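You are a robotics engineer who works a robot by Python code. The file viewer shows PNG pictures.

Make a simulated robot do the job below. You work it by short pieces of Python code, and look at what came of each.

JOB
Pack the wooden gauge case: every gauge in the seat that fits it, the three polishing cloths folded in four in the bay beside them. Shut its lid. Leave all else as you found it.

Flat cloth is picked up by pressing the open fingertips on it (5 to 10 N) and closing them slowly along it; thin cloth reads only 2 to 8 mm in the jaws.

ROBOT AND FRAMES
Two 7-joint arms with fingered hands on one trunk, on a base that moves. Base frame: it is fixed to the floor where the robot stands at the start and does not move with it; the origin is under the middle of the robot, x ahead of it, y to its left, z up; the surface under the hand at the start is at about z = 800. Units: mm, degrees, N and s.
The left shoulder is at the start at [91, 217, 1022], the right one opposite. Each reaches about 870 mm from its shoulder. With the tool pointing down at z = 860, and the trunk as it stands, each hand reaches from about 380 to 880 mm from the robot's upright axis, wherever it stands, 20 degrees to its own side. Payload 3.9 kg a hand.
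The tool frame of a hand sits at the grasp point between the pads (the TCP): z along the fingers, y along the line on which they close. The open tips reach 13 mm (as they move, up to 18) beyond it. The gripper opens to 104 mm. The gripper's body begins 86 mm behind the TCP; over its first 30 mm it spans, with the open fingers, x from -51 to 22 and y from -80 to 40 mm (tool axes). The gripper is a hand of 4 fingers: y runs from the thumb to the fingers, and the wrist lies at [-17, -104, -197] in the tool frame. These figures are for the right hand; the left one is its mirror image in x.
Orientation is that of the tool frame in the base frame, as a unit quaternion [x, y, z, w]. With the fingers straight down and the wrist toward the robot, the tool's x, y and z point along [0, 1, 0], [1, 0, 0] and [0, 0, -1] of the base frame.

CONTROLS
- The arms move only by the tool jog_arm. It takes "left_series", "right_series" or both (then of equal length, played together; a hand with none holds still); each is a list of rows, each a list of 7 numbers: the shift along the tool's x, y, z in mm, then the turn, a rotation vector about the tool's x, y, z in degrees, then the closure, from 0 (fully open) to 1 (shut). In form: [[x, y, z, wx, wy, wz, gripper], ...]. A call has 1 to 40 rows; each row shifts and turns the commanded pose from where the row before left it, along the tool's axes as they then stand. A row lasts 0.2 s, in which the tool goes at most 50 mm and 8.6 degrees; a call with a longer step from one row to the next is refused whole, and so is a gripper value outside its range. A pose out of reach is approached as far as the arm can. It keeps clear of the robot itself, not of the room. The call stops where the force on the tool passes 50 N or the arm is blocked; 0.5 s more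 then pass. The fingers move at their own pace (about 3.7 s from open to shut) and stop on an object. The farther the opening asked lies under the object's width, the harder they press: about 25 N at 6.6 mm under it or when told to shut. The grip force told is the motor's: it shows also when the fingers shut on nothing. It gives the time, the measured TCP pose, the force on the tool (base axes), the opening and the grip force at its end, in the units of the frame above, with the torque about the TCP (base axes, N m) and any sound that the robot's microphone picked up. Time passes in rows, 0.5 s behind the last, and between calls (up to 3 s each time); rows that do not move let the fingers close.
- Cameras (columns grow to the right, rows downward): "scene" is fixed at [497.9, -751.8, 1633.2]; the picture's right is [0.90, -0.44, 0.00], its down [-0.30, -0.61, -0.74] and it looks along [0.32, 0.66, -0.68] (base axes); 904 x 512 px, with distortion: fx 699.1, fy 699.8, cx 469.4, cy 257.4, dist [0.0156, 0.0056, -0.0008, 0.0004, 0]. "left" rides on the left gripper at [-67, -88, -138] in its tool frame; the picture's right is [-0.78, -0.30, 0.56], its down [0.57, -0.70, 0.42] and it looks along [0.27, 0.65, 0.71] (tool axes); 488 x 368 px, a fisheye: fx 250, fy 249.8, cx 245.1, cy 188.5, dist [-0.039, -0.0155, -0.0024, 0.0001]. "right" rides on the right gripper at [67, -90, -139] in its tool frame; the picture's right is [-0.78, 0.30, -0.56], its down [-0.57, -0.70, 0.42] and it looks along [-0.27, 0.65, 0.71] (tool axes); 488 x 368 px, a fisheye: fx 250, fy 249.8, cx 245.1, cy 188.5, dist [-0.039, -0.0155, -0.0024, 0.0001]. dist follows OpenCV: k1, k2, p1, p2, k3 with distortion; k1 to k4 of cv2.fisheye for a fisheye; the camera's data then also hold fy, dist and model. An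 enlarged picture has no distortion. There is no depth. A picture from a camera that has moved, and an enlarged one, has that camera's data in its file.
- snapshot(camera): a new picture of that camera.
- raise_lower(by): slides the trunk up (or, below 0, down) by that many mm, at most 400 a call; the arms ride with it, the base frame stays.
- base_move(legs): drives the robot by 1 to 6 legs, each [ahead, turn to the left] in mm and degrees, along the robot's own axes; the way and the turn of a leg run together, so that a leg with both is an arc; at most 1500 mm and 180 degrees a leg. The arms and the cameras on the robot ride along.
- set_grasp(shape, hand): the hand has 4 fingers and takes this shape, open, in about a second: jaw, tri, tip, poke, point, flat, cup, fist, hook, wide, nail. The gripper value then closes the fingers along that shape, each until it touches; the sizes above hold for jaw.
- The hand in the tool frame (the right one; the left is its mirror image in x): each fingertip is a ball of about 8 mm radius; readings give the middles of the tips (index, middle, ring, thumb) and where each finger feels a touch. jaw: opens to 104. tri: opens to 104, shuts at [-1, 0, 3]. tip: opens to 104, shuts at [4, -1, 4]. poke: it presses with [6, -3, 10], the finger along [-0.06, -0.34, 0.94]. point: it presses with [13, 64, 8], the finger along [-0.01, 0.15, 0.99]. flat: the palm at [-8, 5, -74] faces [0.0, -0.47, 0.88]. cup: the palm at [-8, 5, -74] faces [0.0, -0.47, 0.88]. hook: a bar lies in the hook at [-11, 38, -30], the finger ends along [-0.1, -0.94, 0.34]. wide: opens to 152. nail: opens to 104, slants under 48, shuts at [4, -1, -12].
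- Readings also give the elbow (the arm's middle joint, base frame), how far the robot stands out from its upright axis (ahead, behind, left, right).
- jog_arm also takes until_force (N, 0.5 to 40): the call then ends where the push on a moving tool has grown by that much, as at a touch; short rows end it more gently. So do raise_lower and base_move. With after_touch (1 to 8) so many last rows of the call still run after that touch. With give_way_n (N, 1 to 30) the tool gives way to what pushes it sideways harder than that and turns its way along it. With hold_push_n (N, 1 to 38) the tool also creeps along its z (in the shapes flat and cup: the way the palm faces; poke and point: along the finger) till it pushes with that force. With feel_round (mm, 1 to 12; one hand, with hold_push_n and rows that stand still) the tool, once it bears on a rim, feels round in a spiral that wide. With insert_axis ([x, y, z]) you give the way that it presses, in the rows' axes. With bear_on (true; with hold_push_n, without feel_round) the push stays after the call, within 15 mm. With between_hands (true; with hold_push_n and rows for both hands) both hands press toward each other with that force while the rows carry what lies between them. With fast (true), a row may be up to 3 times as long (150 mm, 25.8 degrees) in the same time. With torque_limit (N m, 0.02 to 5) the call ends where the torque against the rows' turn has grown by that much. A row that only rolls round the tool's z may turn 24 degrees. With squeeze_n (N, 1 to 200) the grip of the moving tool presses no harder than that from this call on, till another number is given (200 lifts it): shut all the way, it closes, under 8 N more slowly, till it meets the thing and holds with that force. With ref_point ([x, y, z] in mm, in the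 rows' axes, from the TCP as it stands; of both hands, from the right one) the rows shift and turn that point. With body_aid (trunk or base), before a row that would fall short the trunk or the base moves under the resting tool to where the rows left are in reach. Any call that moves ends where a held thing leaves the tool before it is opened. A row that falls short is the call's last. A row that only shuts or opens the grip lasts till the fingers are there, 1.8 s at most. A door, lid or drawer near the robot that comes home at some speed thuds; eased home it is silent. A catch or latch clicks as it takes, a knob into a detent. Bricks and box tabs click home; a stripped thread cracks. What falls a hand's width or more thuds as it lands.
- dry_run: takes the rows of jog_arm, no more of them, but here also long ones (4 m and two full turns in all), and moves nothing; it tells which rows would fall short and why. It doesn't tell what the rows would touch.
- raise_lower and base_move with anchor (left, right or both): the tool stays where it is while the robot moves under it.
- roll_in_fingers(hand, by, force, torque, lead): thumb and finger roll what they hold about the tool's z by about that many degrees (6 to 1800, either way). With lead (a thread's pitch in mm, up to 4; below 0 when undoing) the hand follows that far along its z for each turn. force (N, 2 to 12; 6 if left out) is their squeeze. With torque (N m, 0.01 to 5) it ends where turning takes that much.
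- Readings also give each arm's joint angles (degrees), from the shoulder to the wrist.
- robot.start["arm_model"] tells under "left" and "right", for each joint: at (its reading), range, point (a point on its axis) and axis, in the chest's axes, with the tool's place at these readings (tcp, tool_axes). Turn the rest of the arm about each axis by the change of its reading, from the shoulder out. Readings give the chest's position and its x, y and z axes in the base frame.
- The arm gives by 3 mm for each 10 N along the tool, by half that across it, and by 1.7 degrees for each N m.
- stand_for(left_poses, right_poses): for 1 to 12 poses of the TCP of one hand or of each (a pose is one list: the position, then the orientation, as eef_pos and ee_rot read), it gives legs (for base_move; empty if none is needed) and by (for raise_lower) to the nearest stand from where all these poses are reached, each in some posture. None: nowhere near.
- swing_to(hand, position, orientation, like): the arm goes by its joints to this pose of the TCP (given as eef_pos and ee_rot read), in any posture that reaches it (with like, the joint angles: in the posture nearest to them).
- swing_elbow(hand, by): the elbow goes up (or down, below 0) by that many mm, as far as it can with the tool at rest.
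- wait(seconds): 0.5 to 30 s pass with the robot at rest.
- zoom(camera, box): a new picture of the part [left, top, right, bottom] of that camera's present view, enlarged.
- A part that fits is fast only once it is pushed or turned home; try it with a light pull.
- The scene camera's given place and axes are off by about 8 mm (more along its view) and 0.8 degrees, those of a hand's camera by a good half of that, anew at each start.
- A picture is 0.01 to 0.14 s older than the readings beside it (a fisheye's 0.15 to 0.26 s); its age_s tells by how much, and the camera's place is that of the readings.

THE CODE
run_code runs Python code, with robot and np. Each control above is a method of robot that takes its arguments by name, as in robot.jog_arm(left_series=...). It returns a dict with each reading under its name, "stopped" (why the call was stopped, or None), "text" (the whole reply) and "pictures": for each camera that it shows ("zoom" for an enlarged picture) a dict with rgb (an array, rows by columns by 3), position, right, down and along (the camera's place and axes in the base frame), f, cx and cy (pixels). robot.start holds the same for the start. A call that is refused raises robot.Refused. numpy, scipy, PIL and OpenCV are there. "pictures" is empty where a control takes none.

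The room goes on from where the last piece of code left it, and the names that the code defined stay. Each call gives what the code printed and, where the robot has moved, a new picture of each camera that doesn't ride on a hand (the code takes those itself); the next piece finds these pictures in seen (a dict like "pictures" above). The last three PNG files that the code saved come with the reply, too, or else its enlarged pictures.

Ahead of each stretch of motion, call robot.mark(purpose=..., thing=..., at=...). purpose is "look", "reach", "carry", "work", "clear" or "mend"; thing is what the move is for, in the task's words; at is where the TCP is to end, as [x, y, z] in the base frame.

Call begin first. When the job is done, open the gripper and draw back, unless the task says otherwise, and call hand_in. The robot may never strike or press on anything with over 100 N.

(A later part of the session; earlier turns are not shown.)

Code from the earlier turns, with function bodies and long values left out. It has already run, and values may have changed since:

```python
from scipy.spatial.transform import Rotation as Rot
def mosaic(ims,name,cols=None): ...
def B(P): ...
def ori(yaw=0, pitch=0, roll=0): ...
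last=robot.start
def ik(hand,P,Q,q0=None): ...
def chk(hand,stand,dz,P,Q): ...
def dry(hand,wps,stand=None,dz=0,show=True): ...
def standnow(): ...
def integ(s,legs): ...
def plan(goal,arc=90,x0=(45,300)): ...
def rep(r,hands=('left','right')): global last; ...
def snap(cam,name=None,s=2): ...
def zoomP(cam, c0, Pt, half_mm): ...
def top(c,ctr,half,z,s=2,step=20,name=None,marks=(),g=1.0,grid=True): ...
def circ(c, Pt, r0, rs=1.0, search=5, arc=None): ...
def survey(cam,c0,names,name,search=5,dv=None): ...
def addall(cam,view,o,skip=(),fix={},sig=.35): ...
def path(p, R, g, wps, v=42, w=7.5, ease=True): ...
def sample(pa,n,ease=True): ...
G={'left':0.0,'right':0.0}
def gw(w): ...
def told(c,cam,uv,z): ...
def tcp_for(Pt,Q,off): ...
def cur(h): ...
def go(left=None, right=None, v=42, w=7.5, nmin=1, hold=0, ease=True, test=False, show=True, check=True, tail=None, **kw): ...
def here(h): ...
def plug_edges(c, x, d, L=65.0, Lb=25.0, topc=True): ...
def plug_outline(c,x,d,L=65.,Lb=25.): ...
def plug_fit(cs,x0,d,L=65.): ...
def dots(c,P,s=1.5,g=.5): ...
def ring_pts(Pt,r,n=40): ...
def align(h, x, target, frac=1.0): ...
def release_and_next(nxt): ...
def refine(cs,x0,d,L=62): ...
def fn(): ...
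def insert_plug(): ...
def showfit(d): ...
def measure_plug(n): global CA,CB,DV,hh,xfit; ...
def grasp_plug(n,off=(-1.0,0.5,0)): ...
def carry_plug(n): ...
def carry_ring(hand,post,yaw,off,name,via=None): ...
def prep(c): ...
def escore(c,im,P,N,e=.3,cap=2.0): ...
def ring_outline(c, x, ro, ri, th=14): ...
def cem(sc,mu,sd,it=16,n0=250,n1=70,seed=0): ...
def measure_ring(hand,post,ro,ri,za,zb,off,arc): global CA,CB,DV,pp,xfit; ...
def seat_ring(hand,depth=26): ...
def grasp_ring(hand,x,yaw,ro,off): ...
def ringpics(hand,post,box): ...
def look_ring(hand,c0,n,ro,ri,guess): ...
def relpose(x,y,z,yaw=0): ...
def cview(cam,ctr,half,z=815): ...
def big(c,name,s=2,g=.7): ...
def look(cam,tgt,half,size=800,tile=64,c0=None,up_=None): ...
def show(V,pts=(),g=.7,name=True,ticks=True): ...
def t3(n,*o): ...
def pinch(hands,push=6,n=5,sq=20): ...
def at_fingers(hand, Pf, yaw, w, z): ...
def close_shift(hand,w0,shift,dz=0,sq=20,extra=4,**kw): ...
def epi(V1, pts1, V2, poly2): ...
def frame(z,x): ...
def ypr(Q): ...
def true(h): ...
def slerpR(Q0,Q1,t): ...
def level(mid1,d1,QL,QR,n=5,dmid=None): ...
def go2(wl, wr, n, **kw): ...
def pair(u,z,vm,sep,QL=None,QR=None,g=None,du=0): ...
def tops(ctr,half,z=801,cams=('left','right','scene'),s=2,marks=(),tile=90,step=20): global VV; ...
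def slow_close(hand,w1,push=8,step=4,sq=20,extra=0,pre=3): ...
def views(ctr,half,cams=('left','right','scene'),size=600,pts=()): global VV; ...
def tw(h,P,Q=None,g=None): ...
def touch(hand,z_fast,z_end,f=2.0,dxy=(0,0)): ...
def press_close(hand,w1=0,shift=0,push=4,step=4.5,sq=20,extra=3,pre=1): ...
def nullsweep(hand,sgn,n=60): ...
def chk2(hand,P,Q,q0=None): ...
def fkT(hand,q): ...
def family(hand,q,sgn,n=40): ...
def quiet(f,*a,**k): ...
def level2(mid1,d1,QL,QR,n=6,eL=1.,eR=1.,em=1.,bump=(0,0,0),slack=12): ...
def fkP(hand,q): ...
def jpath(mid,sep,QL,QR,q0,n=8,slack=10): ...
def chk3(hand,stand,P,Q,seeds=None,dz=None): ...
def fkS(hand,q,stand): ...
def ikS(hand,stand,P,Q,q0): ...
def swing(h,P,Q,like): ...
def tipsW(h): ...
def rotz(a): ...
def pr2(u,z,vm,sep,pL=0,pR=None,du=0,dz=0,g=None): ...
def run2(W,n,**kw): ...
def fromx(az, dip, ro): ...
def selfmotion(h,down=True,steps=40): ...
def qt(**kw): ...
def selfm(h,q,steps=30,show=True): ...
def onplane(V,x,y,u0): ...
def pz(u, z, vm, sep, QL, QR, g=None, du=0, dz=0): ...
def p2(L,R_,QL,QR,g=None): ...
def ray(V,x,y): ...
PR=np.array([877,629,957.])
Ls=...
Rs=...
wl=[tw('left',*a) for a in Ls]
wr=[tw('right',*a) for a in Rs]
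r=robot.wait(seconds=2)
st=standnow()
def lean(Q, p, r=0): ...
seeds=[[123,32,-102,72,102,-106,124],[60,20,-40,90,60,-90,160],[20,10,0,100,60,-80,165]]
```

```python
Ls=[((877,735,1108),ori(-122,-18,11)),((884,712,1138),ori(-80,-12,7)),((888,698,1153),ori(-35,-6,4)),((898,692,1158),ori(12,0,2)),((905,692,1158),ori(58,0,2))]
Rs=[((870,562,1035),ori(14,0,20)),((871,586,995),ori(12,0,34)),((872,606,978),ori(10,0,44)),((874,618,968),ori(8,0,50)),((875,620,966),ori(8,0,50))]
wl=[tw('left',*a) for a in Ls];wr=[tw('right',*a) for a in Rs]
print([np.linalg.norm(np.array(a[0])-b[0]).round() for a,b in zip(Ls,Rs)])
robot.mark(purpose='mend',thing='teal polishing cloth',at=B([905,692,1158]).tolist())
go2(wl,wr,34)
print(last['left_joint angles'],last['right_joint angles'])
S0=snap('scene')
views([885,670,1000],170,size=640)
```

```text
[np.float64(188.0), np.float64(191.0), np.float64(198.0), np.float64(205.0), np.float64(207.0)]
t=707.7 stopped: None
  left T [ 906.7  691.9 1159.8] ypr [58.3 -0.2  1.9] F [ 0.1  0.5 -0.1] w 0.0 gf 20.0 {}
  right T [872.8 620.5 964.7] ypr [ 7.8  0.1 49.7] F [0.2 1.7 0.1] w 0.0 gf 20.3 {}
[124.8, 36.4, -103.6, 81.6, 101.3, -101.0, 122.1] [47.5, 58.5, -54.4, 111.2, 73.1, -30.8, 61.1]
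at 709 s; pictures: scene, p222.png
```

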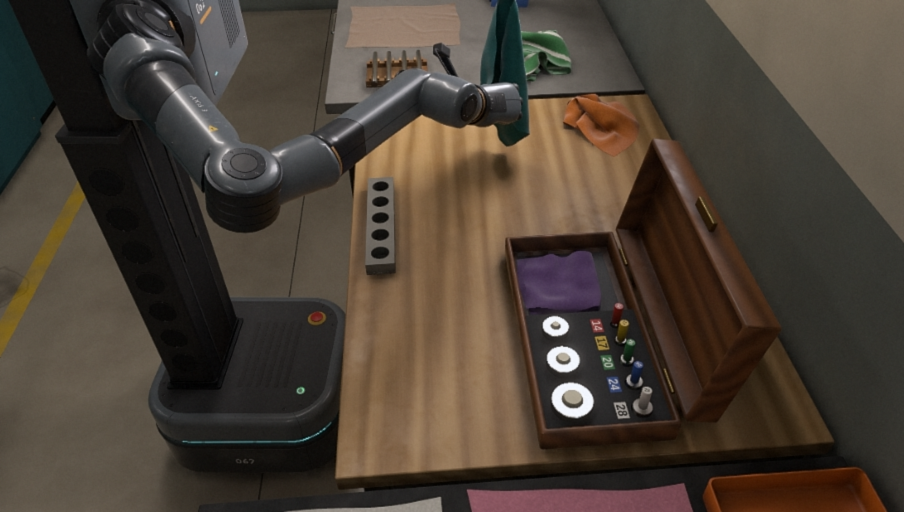

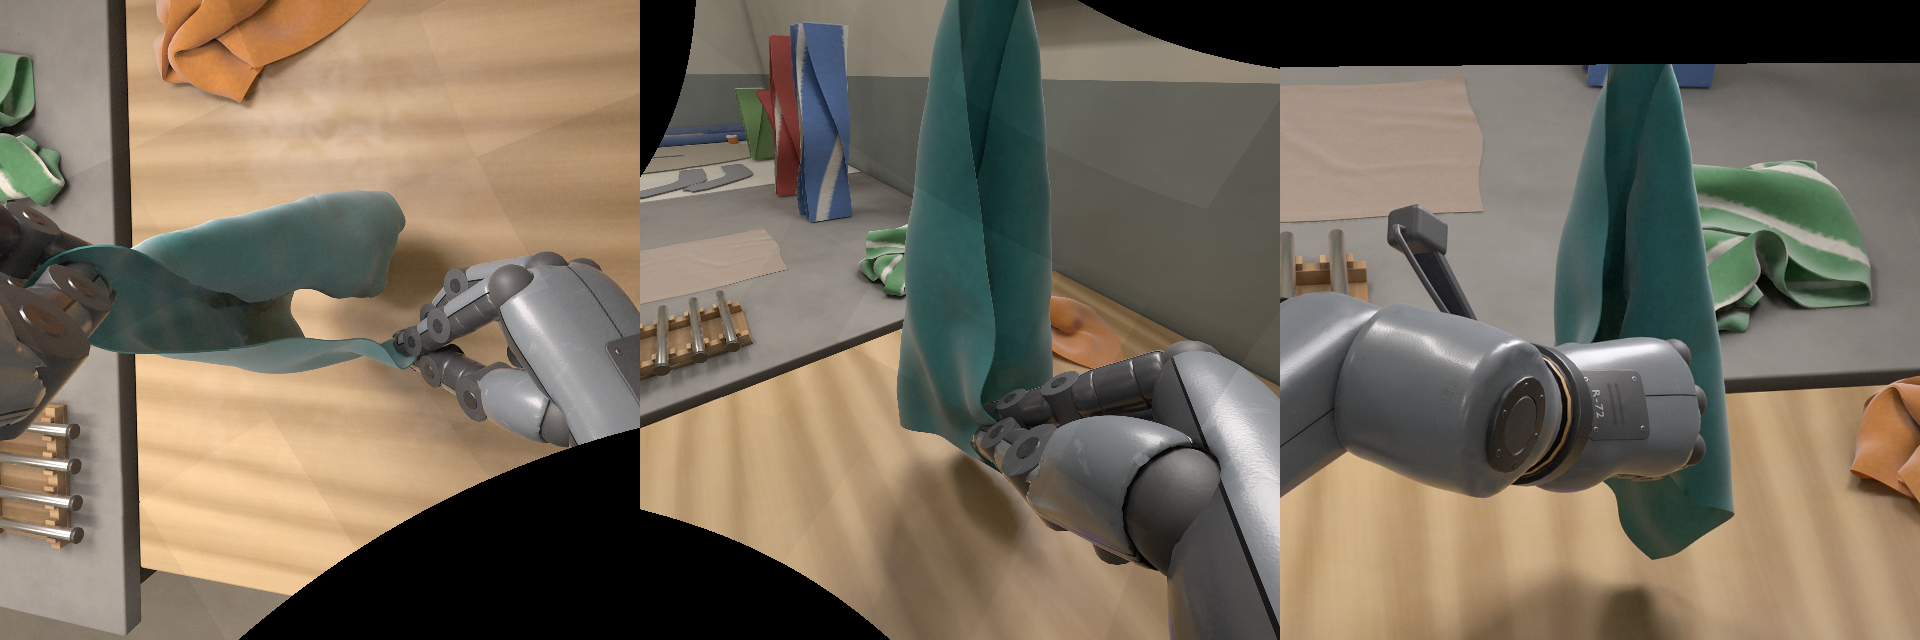

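```python
print(true('left'), true('right'), G)
def mk(Ls,Rs): return [tw('left',*a) for a in Ls],[tw('right',*a) for a in Rs]
for yw,pp in ((58,12),(68,12),(78,12)):
    QLb=lean(ori(yw,0,0),pp)
    Ls=[((900,712,1145),slerpR(cur('left')[1],QLb,.33)),((890,740,1112),slerpR(cur('left')[1],QLb,.66)),((880,756,1078),QLb)]
    Rs=[((875,590,985),ori(10,0,38)),((877,558,1028),ori(10,0,22)),((880,548,1078),ori(8,0,8))]
    L2=[((880,756,1040),QLb),((902,756,1014),QLb),((942,756,984),lean(ori(yw,0,0),pp+4)),((1000,756,915),lean(ori(yw,0,0),pp+8)),((920,756,880),lean(ori(yw,0,0),pp+8)),((890,756,824),lean(ori(yw,0,0),pp+8))]
    R2=[((880,546,1040),ori(8,0,8)),((902,546,1014),ori(8,4,8)),((942,546,984),ori(8,8,8)),((1000,546,915),ori(8,10,8)),((920,546,880),ori(8,14,6)),((890,546,824),ori(8,20,5))]
    a,b=mk(Ls+L2,Rs+R2);print(yw,go2(a,b,39,test=True))
```

```text
[ 903.7  692.4 1156.8] [874.8 620.5 966.7] {'left': 1.0, 'right': 1.0}
['every row is in reach']
58 True
['every row is in reach']
68 True
['every row is in reach']
78 True
at 712 s; pictures: scene
```

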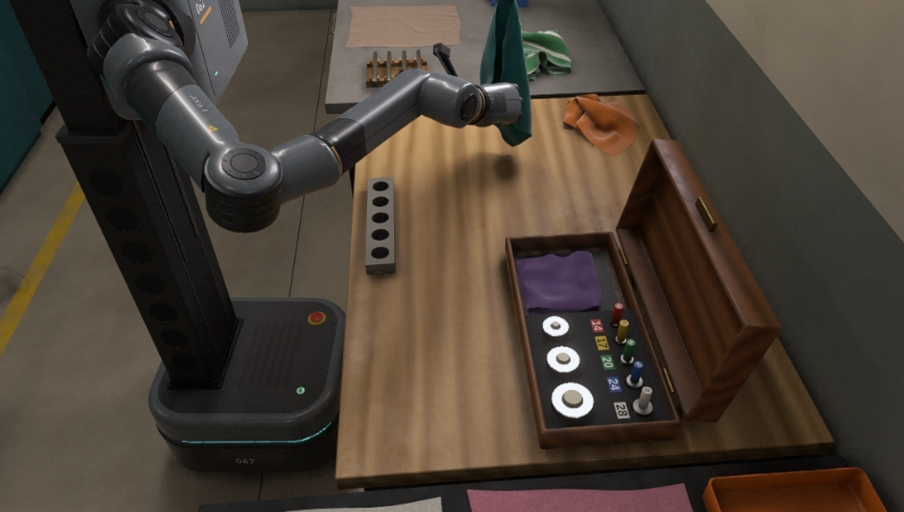

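```python
best=None
for yw,pp in ((78,12),(86,12),(94,12)):
    QLb=lean(ori(yw,0,0),pp)
    Ls=[((893,712,1145),slerpR(cur('left')[1],QLb,.33)),((875,740,1112),slerpR(cur('left')[1],QLb,.66)),((858,754,1078),QLb)]
    Rs=[((870,590,985),ori(10,0,38)),((864,558,1028),ori(10,0,22)),((858,550,1078),ori(8,0,8))]
    L2=[((858,756,1040),QLb),((878,756,1014),QLb),((918,756,984),lean(ori(yw,0,0),pp+4)),((985,756,911),lean(ori(yw,0,0),pp+8)),((905,756,880),lean(ori(yw,0,0),pp+8)),((870,756,824),lean(ori(yw,0,0),pp+8))]
    R2=[((858,546,1040),ori(8,0,8)),((878,546,1014),ori(8,4,8)),((918,546,984),ori(8,8,8)),((985,546,911),ori(8,10,8)),((905,546,880),ori(8,14,6)),((870,546,824),ori(8,20,5))]
    a,b=mk(Ls+L2,Rs+R2);ok=go2(a,b,39,test=True);print(yw,ok)
    if ok and yw<=86: best=(yw,Ls,Rs)
print(best[0] if best else None)
```

```text
['every row is in reach']
78 True
['every row is in reach']
86 True
['left hand would fall short: row 32, 33, 35, 36, 37, 39 (row 32: joint 3, 7 at its end (1 is at the shoulder); short by 10.0 mm and 1.0 degrees; another posture of the arm reaches the last pose; with body_aid the robot looks for a place from which the rows are in reach)']
94 False
86
at 712 s; pictures: scene
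```

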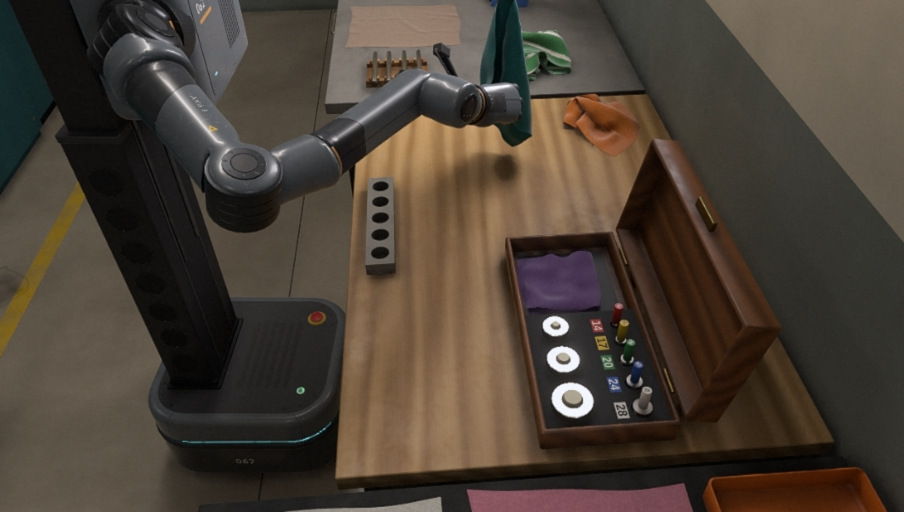

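```python
QLb=lean(ori(82,0,0),12)
Ls=[((893,712,1145),slerpR(cur('left')[1],QLb,.33)),((875,740,1112),slerpR(cur('left')[1],QLb,.66)),((858,754,1078),QLb)]
Rs=[((870,590,985),ori(10,0,38)),((864,560,1028),ori(10,0,22)),((858,550,1078),ori(8,0,8))]
print([np.linalg.norm(np.array(a[0])-b[0]).round() for a,b in zip(Ls,Rs)])
robot.mark(purpose='work',thing='teal polishing cloth',at=B([858,550,1078]).tolist())
go2(*mk(Ls,Rs),14)
r=robot.wait(seconds=2);rep(r)
print(last['left_joint angles'],last['right_joint angles'])
S0=snap('scene')
views([858,650,970],190,size=640)
views([858,745,1060],65,size=640)
```

```text
[np.float64(203.0), np.float64(199.0), np.float64(204.0)]
t=715.1 stopped: None
  left T [ 860.6  753.9 1079.8] ypr [ 82.3   1.3 -12. ] F [0.3 0.2 0.2] w 0.0 gf 19.8 {}
  right T [ 855.6  551.1 1076.7] ypr [ 7.9 -0.3  7.7] F [-0.4  0.8  0.3] w 0.0 gf 19.6 {}
t=717.1 stopped: None
  left T [ 860.6  753.7 1080.1] ypr [ 82.2   1.4 -12. ] F [0.5 0.3 0.2] w 0.0 gf 20.6 {'left_mean force': [0.51, 0.3, 0.25]}
  right T [ 855.5  551.1 1076.6] ypr [ 7.9 -0.3  7.7] F [-0.3  0.7  0. ] w 0.0 gf 19.7 {'right_mean force': [-0.08, 0.71, 0.11]}
[125.2, 47.4, -110.4, 107.9, 100.7, -96.7, 163.5] [72.6, 66.9, -57.1, 120.1, 69.1, -70.4, 61.4]
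at 719 s; pictures: scene, p223.png, p224.png
```

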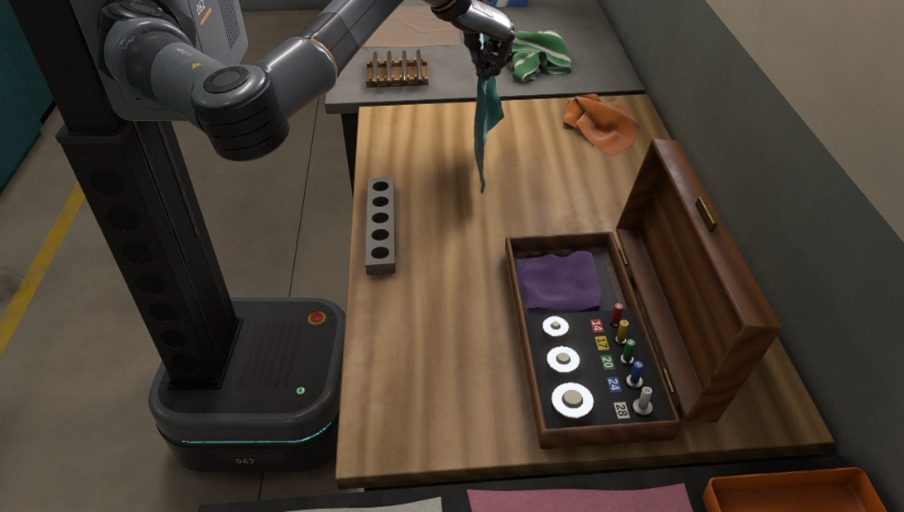

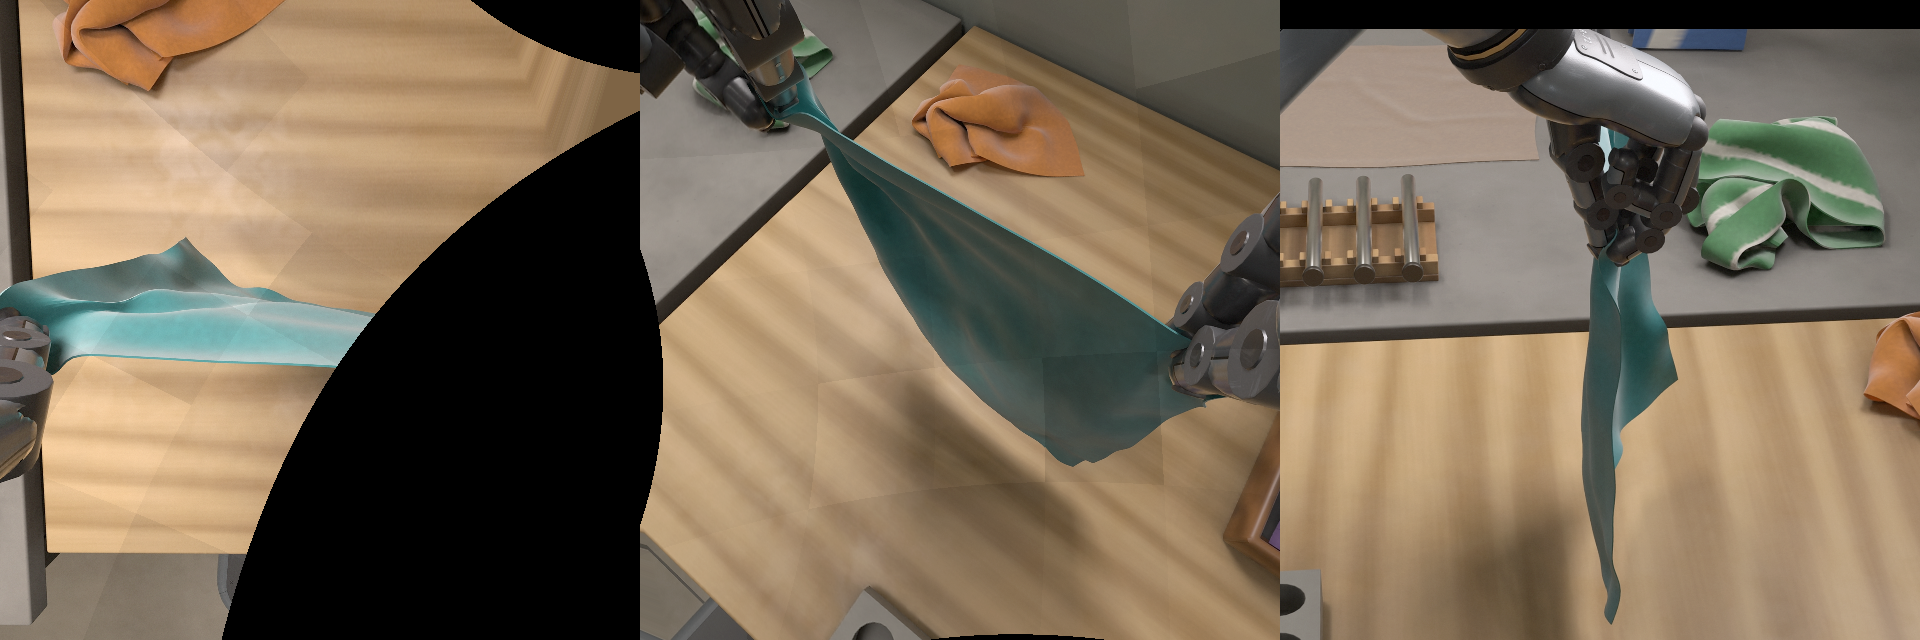

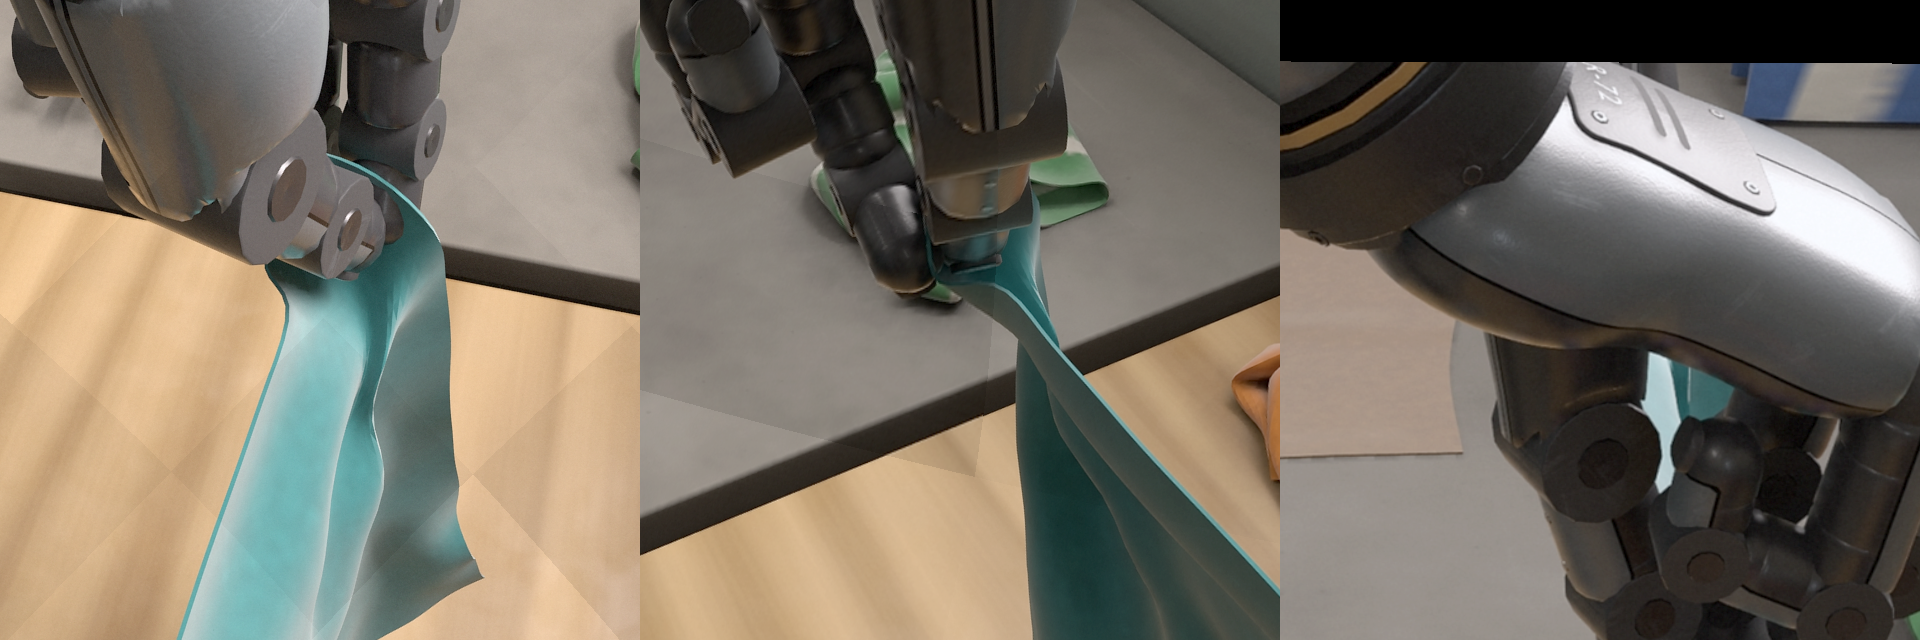

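```python
views([858,650,970],190,size=640)
a=t3('botL',(VV['left'],186,238),(VV['scene'],398,379))
b=t3('botR',(VV['right'],433,465),(VV['scene'],332,623))
print(np.linalg.norm(a-b),true('left'),true('right'))
views([885,720,855],80,size=700,cams=('left','scene'))
```

```text
botL [ 581.4 1042.8  857.7] [2.2 2.2]
botR [603.  807.9 832.9] [0.5 0.5]
237.14346148057788 [ 857.6  754.2 1077.1] [ 857.5  551.1 1078.6]
at 724 s; pictures: p225.png, p226.png
```

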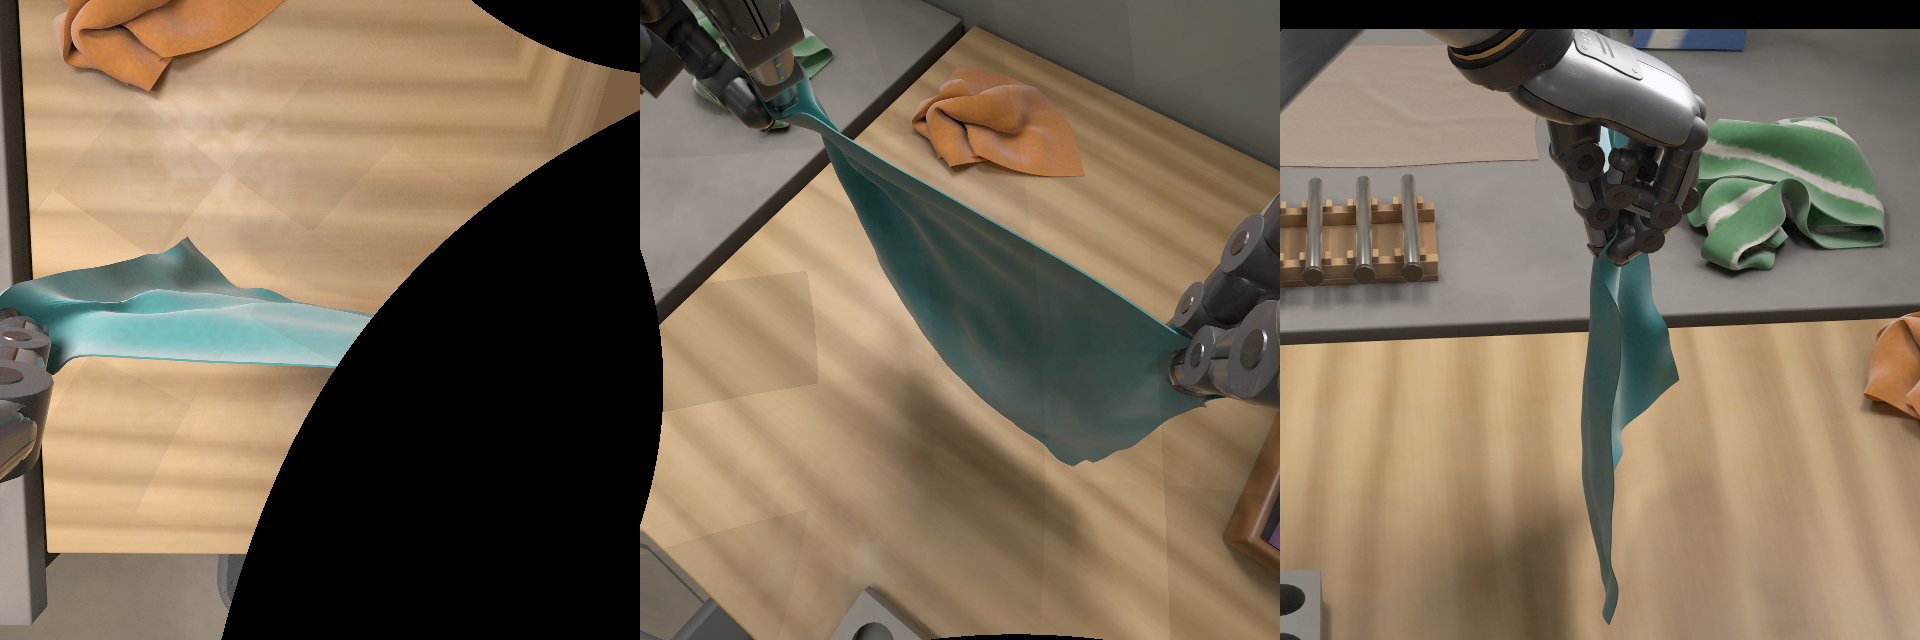

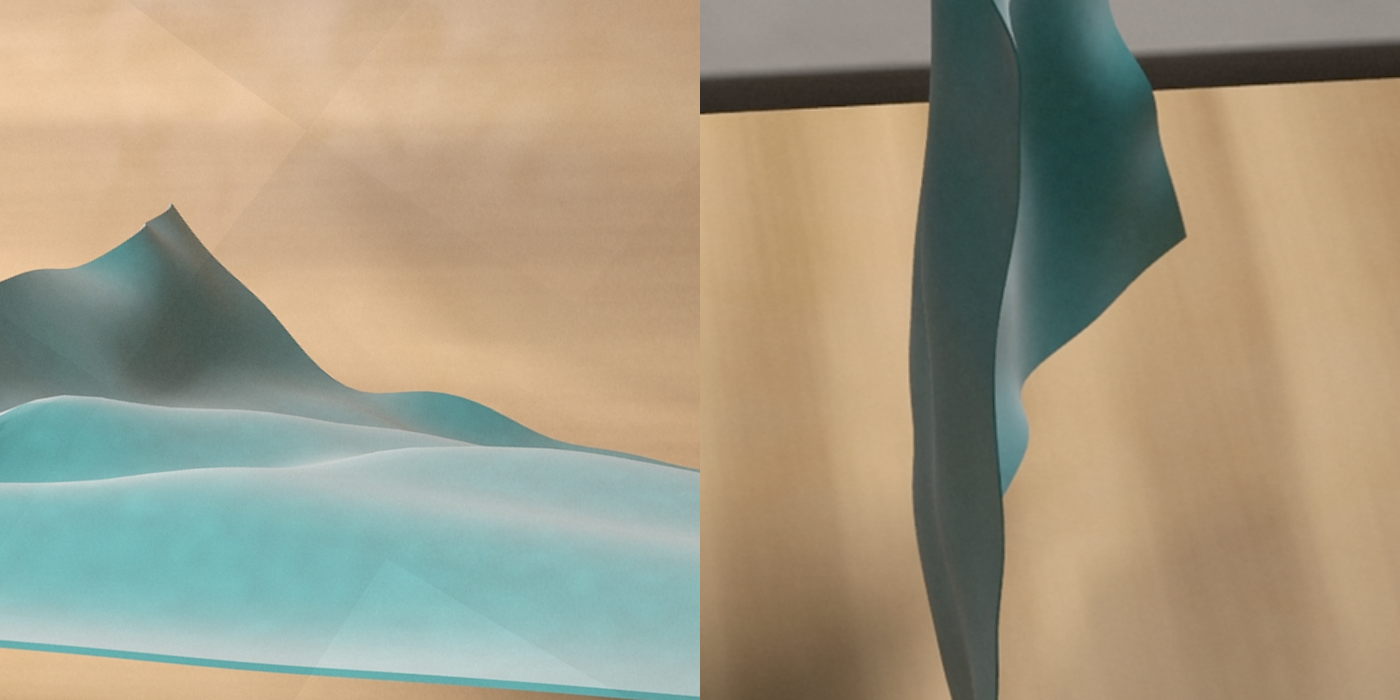

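```python
import linecache
rayT=ray
s=''.join(linecache.cache['code3'][2]);i=s.index('def ray(');j=s.index('def proj(',i);exec(s[i:j])
a=t3('botL',(VV['left'],172,206),(VV['scene'],486,236))
views([858,650,970],190,size=640)
b=t3('botR',(VV['right'],433,465),(VV['scene'],330,623))
print(np.linalg.norm(a-b),np.linalg.norm(a-true('left')),np.linalg.norm(b-true('right')))
```

```text
botL [920.1 761.1 858.1] [1.8 1.8]
botR [853.8 535.2 833.2] [1.1 1.1]
236.78007808827547 227.88198140528726 245.9909763575195
at 725 s; pictures: p227.png
```

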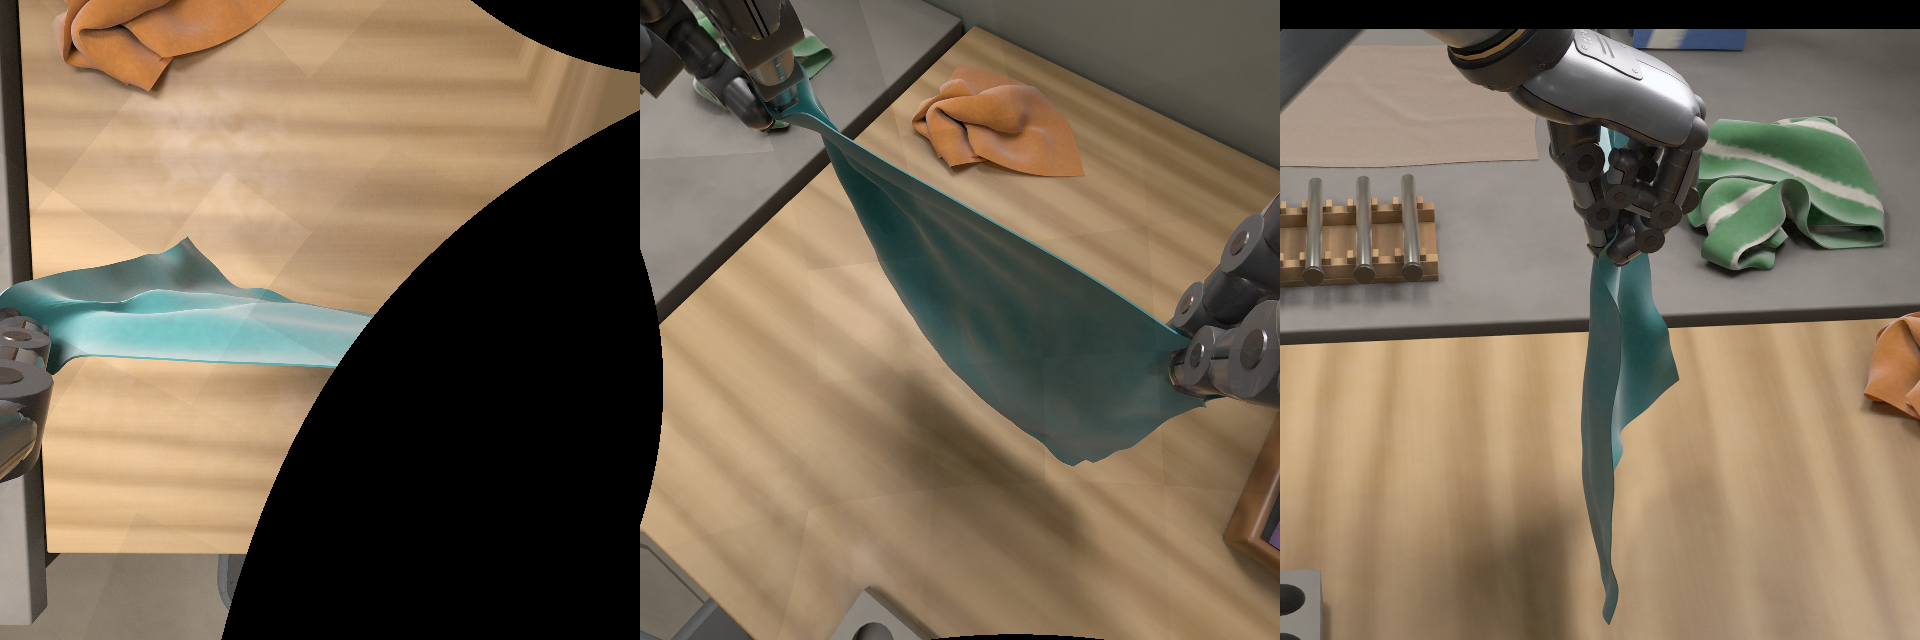

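```python
Qa=lean(ori(82,0,0),12);Qb=lean(ori(82,0,0),16);Qc=lean(ori(82,0,0),20)
W=[p2((848,754,1042),(848,551,1050),Qa,ori(8,0,8)),
   p2((868,754,1013),(870,551,1021),Qa,ori(8,4,8)),
   p2((908,754,982),(912,551,989),Qb,ori(8,8,8)),
   p2((976,754,910),(982,551,917),Qc,ori(8,10,8))]
ok=run2(W+[p2((915,756,878),(905,548,883),Qc,ori(8,14,6)),p2((875,758,824),(865,547,822),Qc,ori(8,20,5))],26,test=True)
if ok:
    robot.mark(purpose='work',thing='teal polishing cloth',at=B([982,551,917]).tolist())
    r=run2(W,16)
    S0=snap('scene')
    tops([900,650],160)
```

```text
['every row is in reach']
t=728.4 stopped: None
  left T [978.2 754.2 912.1] ypr [ 82.7   2.7 -19.8] F [0.3 0.3 0.4] w 0.0 gf 20.2 {}
  right T [980.  551.6 915.4] ypr [ 8.  10.   7.8] F [-0.4  0.7  0.1] w 0.0 gf 20.1 {}
at 730 s; pictures: scene, p228.png
```

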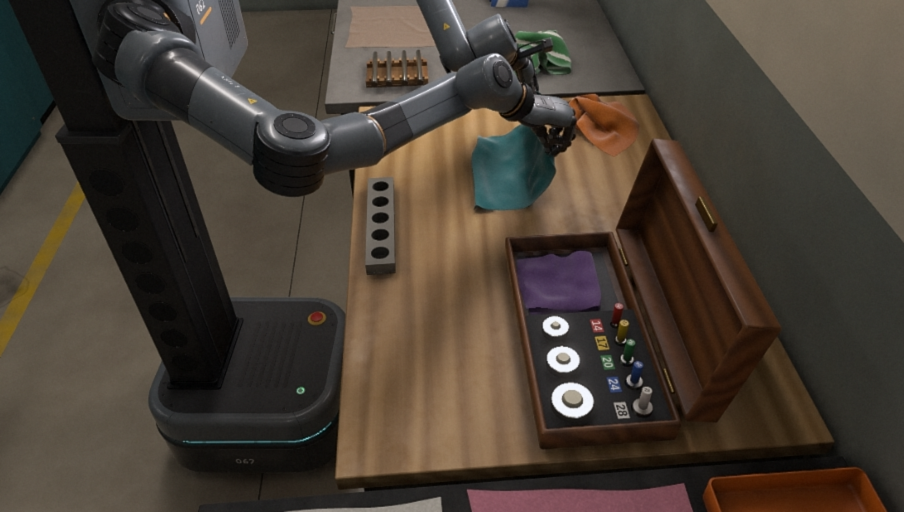

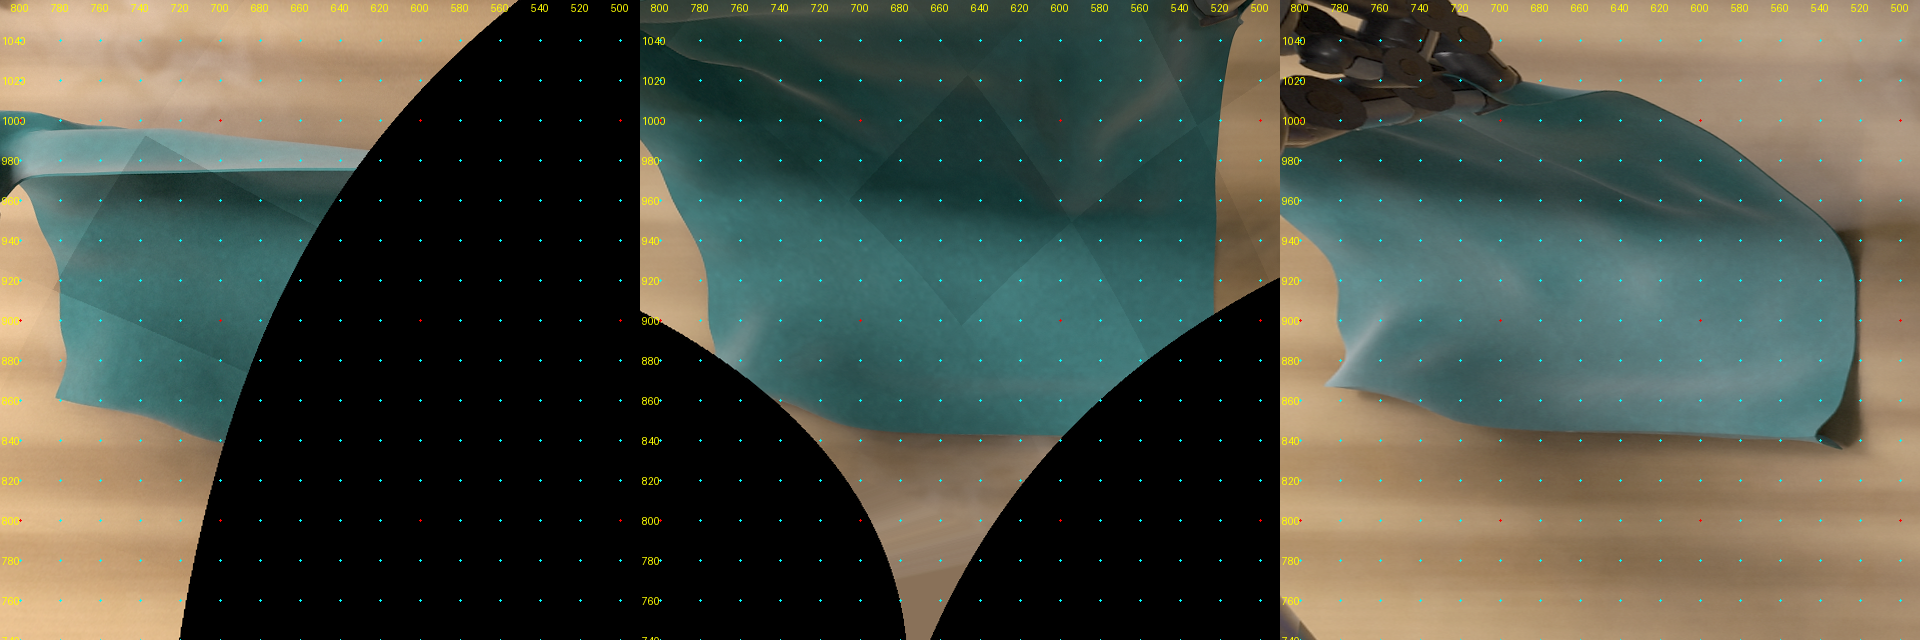

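```python
S0=snap('scene')
views([855,535,805],45,size=640,cams=('scene',));A=show(VV['scene'],name=False)
views([870,760,805],55,size=640,cams=('left','right','scene'))
mosaic([A],fn(),1)
tops([900,650],160,cams=('scene',),s=3)
```

```text
at 730 s; pictures: p230.png, p231.png, p232.png
```

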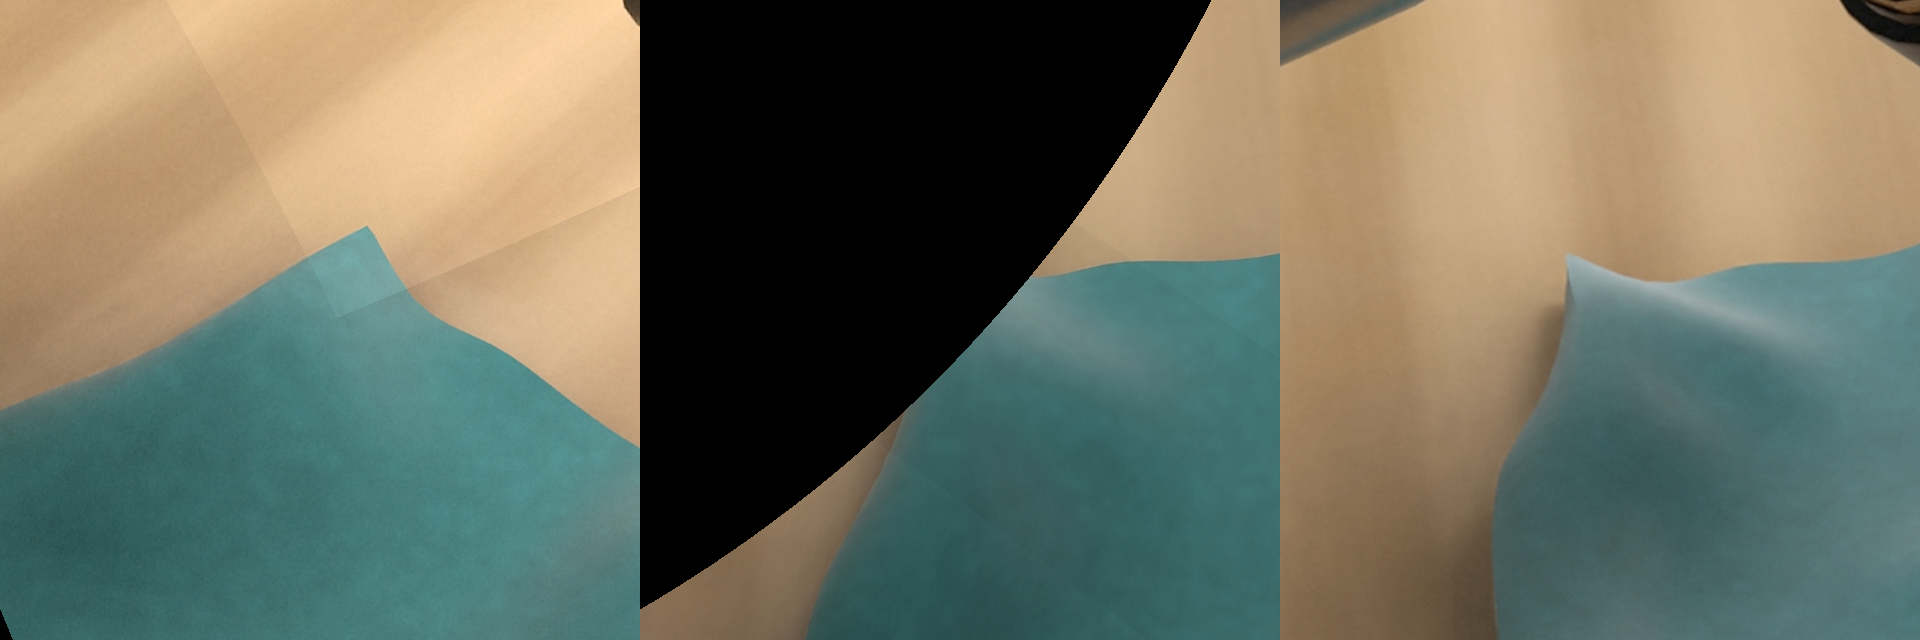

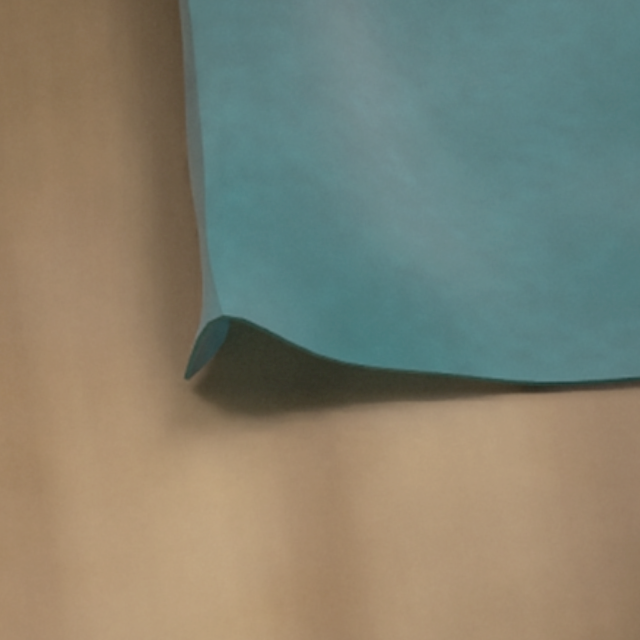

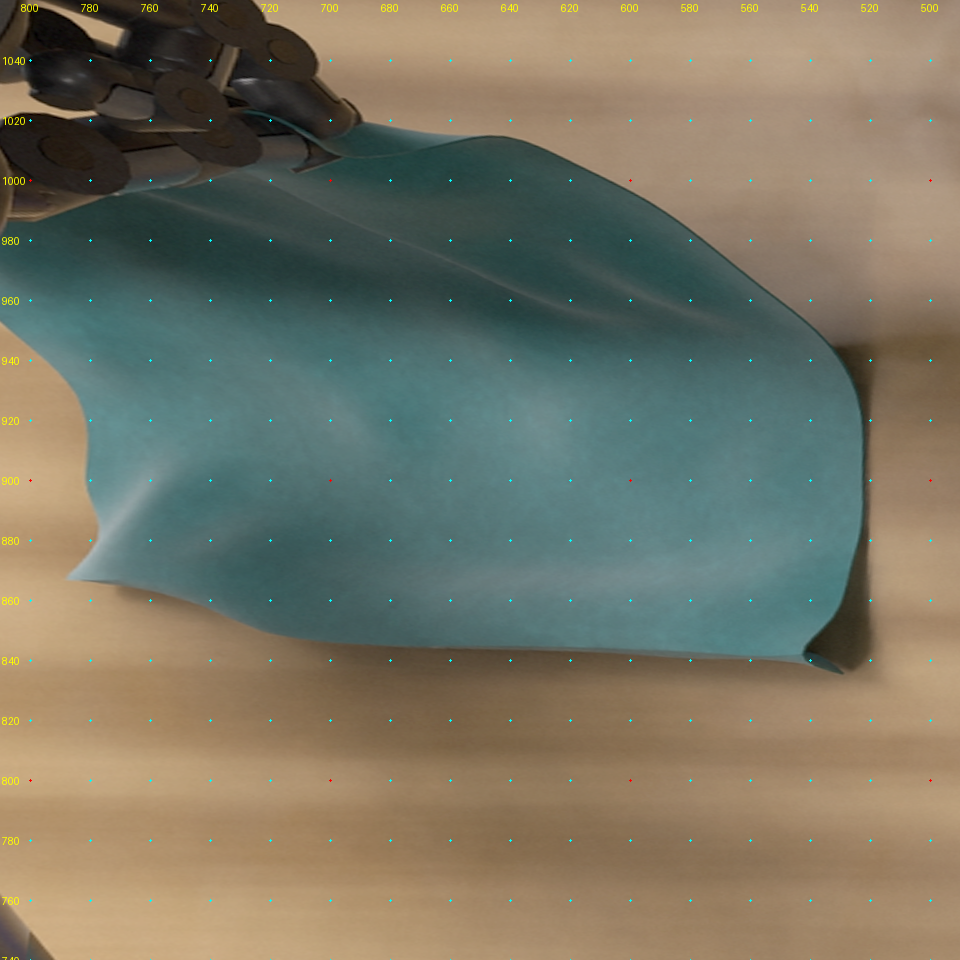

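```python
W=[p2((1014,754,910),(1019,551,917),Qc,ori(8,10,8))]
r=run2(W,5)
S0=snap('scene')
tops([920,650],160)
```

```text
t=731.7 stopped: None
  left T [1015.9  754.   912.4] ypr [ 82.7   2.8 -20.1] F [0.2 0.4 0.2] w 0.0 gf 19.4 {}
  right T [1016.9  552.2  915.5] ypr [8.1 9.9 7.7] F [-0.3  0.7  0.5] w 0.0 gf 19.6 {}
at 732 s; pictures: scene, p233.png
```

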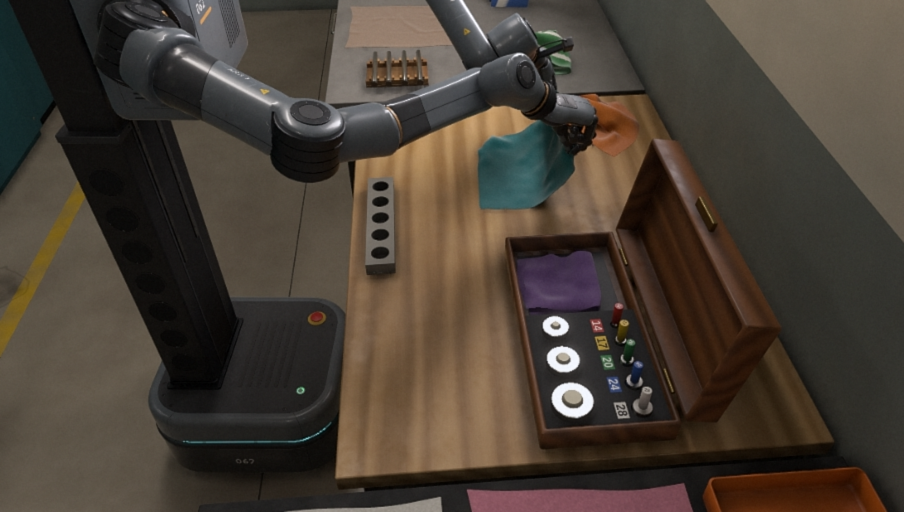

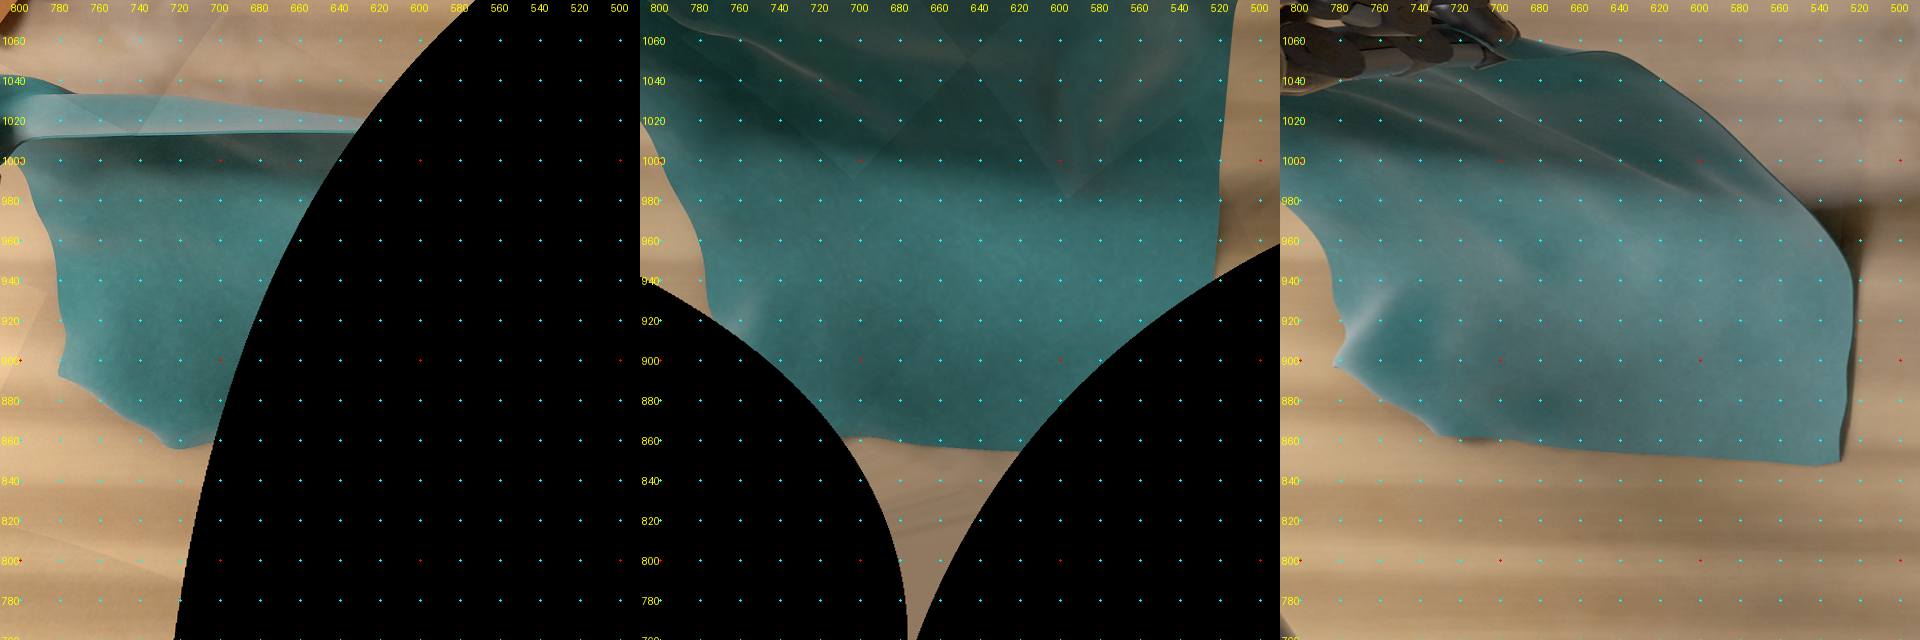

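```python
Qa=lean(ori(80,0,0),12);Qb=lean(ori(80,0,0),16);Qc=lean(ori(82,0,0),20)
W1=[p2((945,754,990),(948,551,997),Qb,ori(8,8,8)),p2((875,754,1043),(877,551,1052),Qa,ori(8,3,8)),p2((826,754,1056),(830,551,1068),Qa,ori(8,0,8))]
W2=[p2((862,754,1034),(864,551,1047),Qa,ori(8,2,8)),p2((905,754,1013),(908,551,1025),Qa,ori(8,5,8)),p2((955,754,976),(960,551,987),Qb,ori(8,8,8)),p2((1008,754,912),(1014,551,920),Qc,ori(8,10,8))]
ok=run2(W1+W2,34,test=True)
if ok:
    robot.mark(purpose='mend',thing='teal polishing cloth',at=B([830,551,1068]).tolist())
    run2(W1,14)
    S0=snap('scene')
    views([850,700,900],110,size=640,cams=('left','scene'))
```

```text
['every row is in reach']
t=735.7 stopped: None
  left T [ 828.3  754.  1058.1] ypr [ 80.6   2.1 -11.9] F [0.3 0.3 0.2] w 0.0 gf 20.0 {}
  right T [ 827.5  552.2 1066.8] ypr [ 7.9 -0.1  7.8] F [-0.   0.9 -0.2] w 0.0 gf 19.8 {}
at 736 s; pictures: scene, p234.png
```

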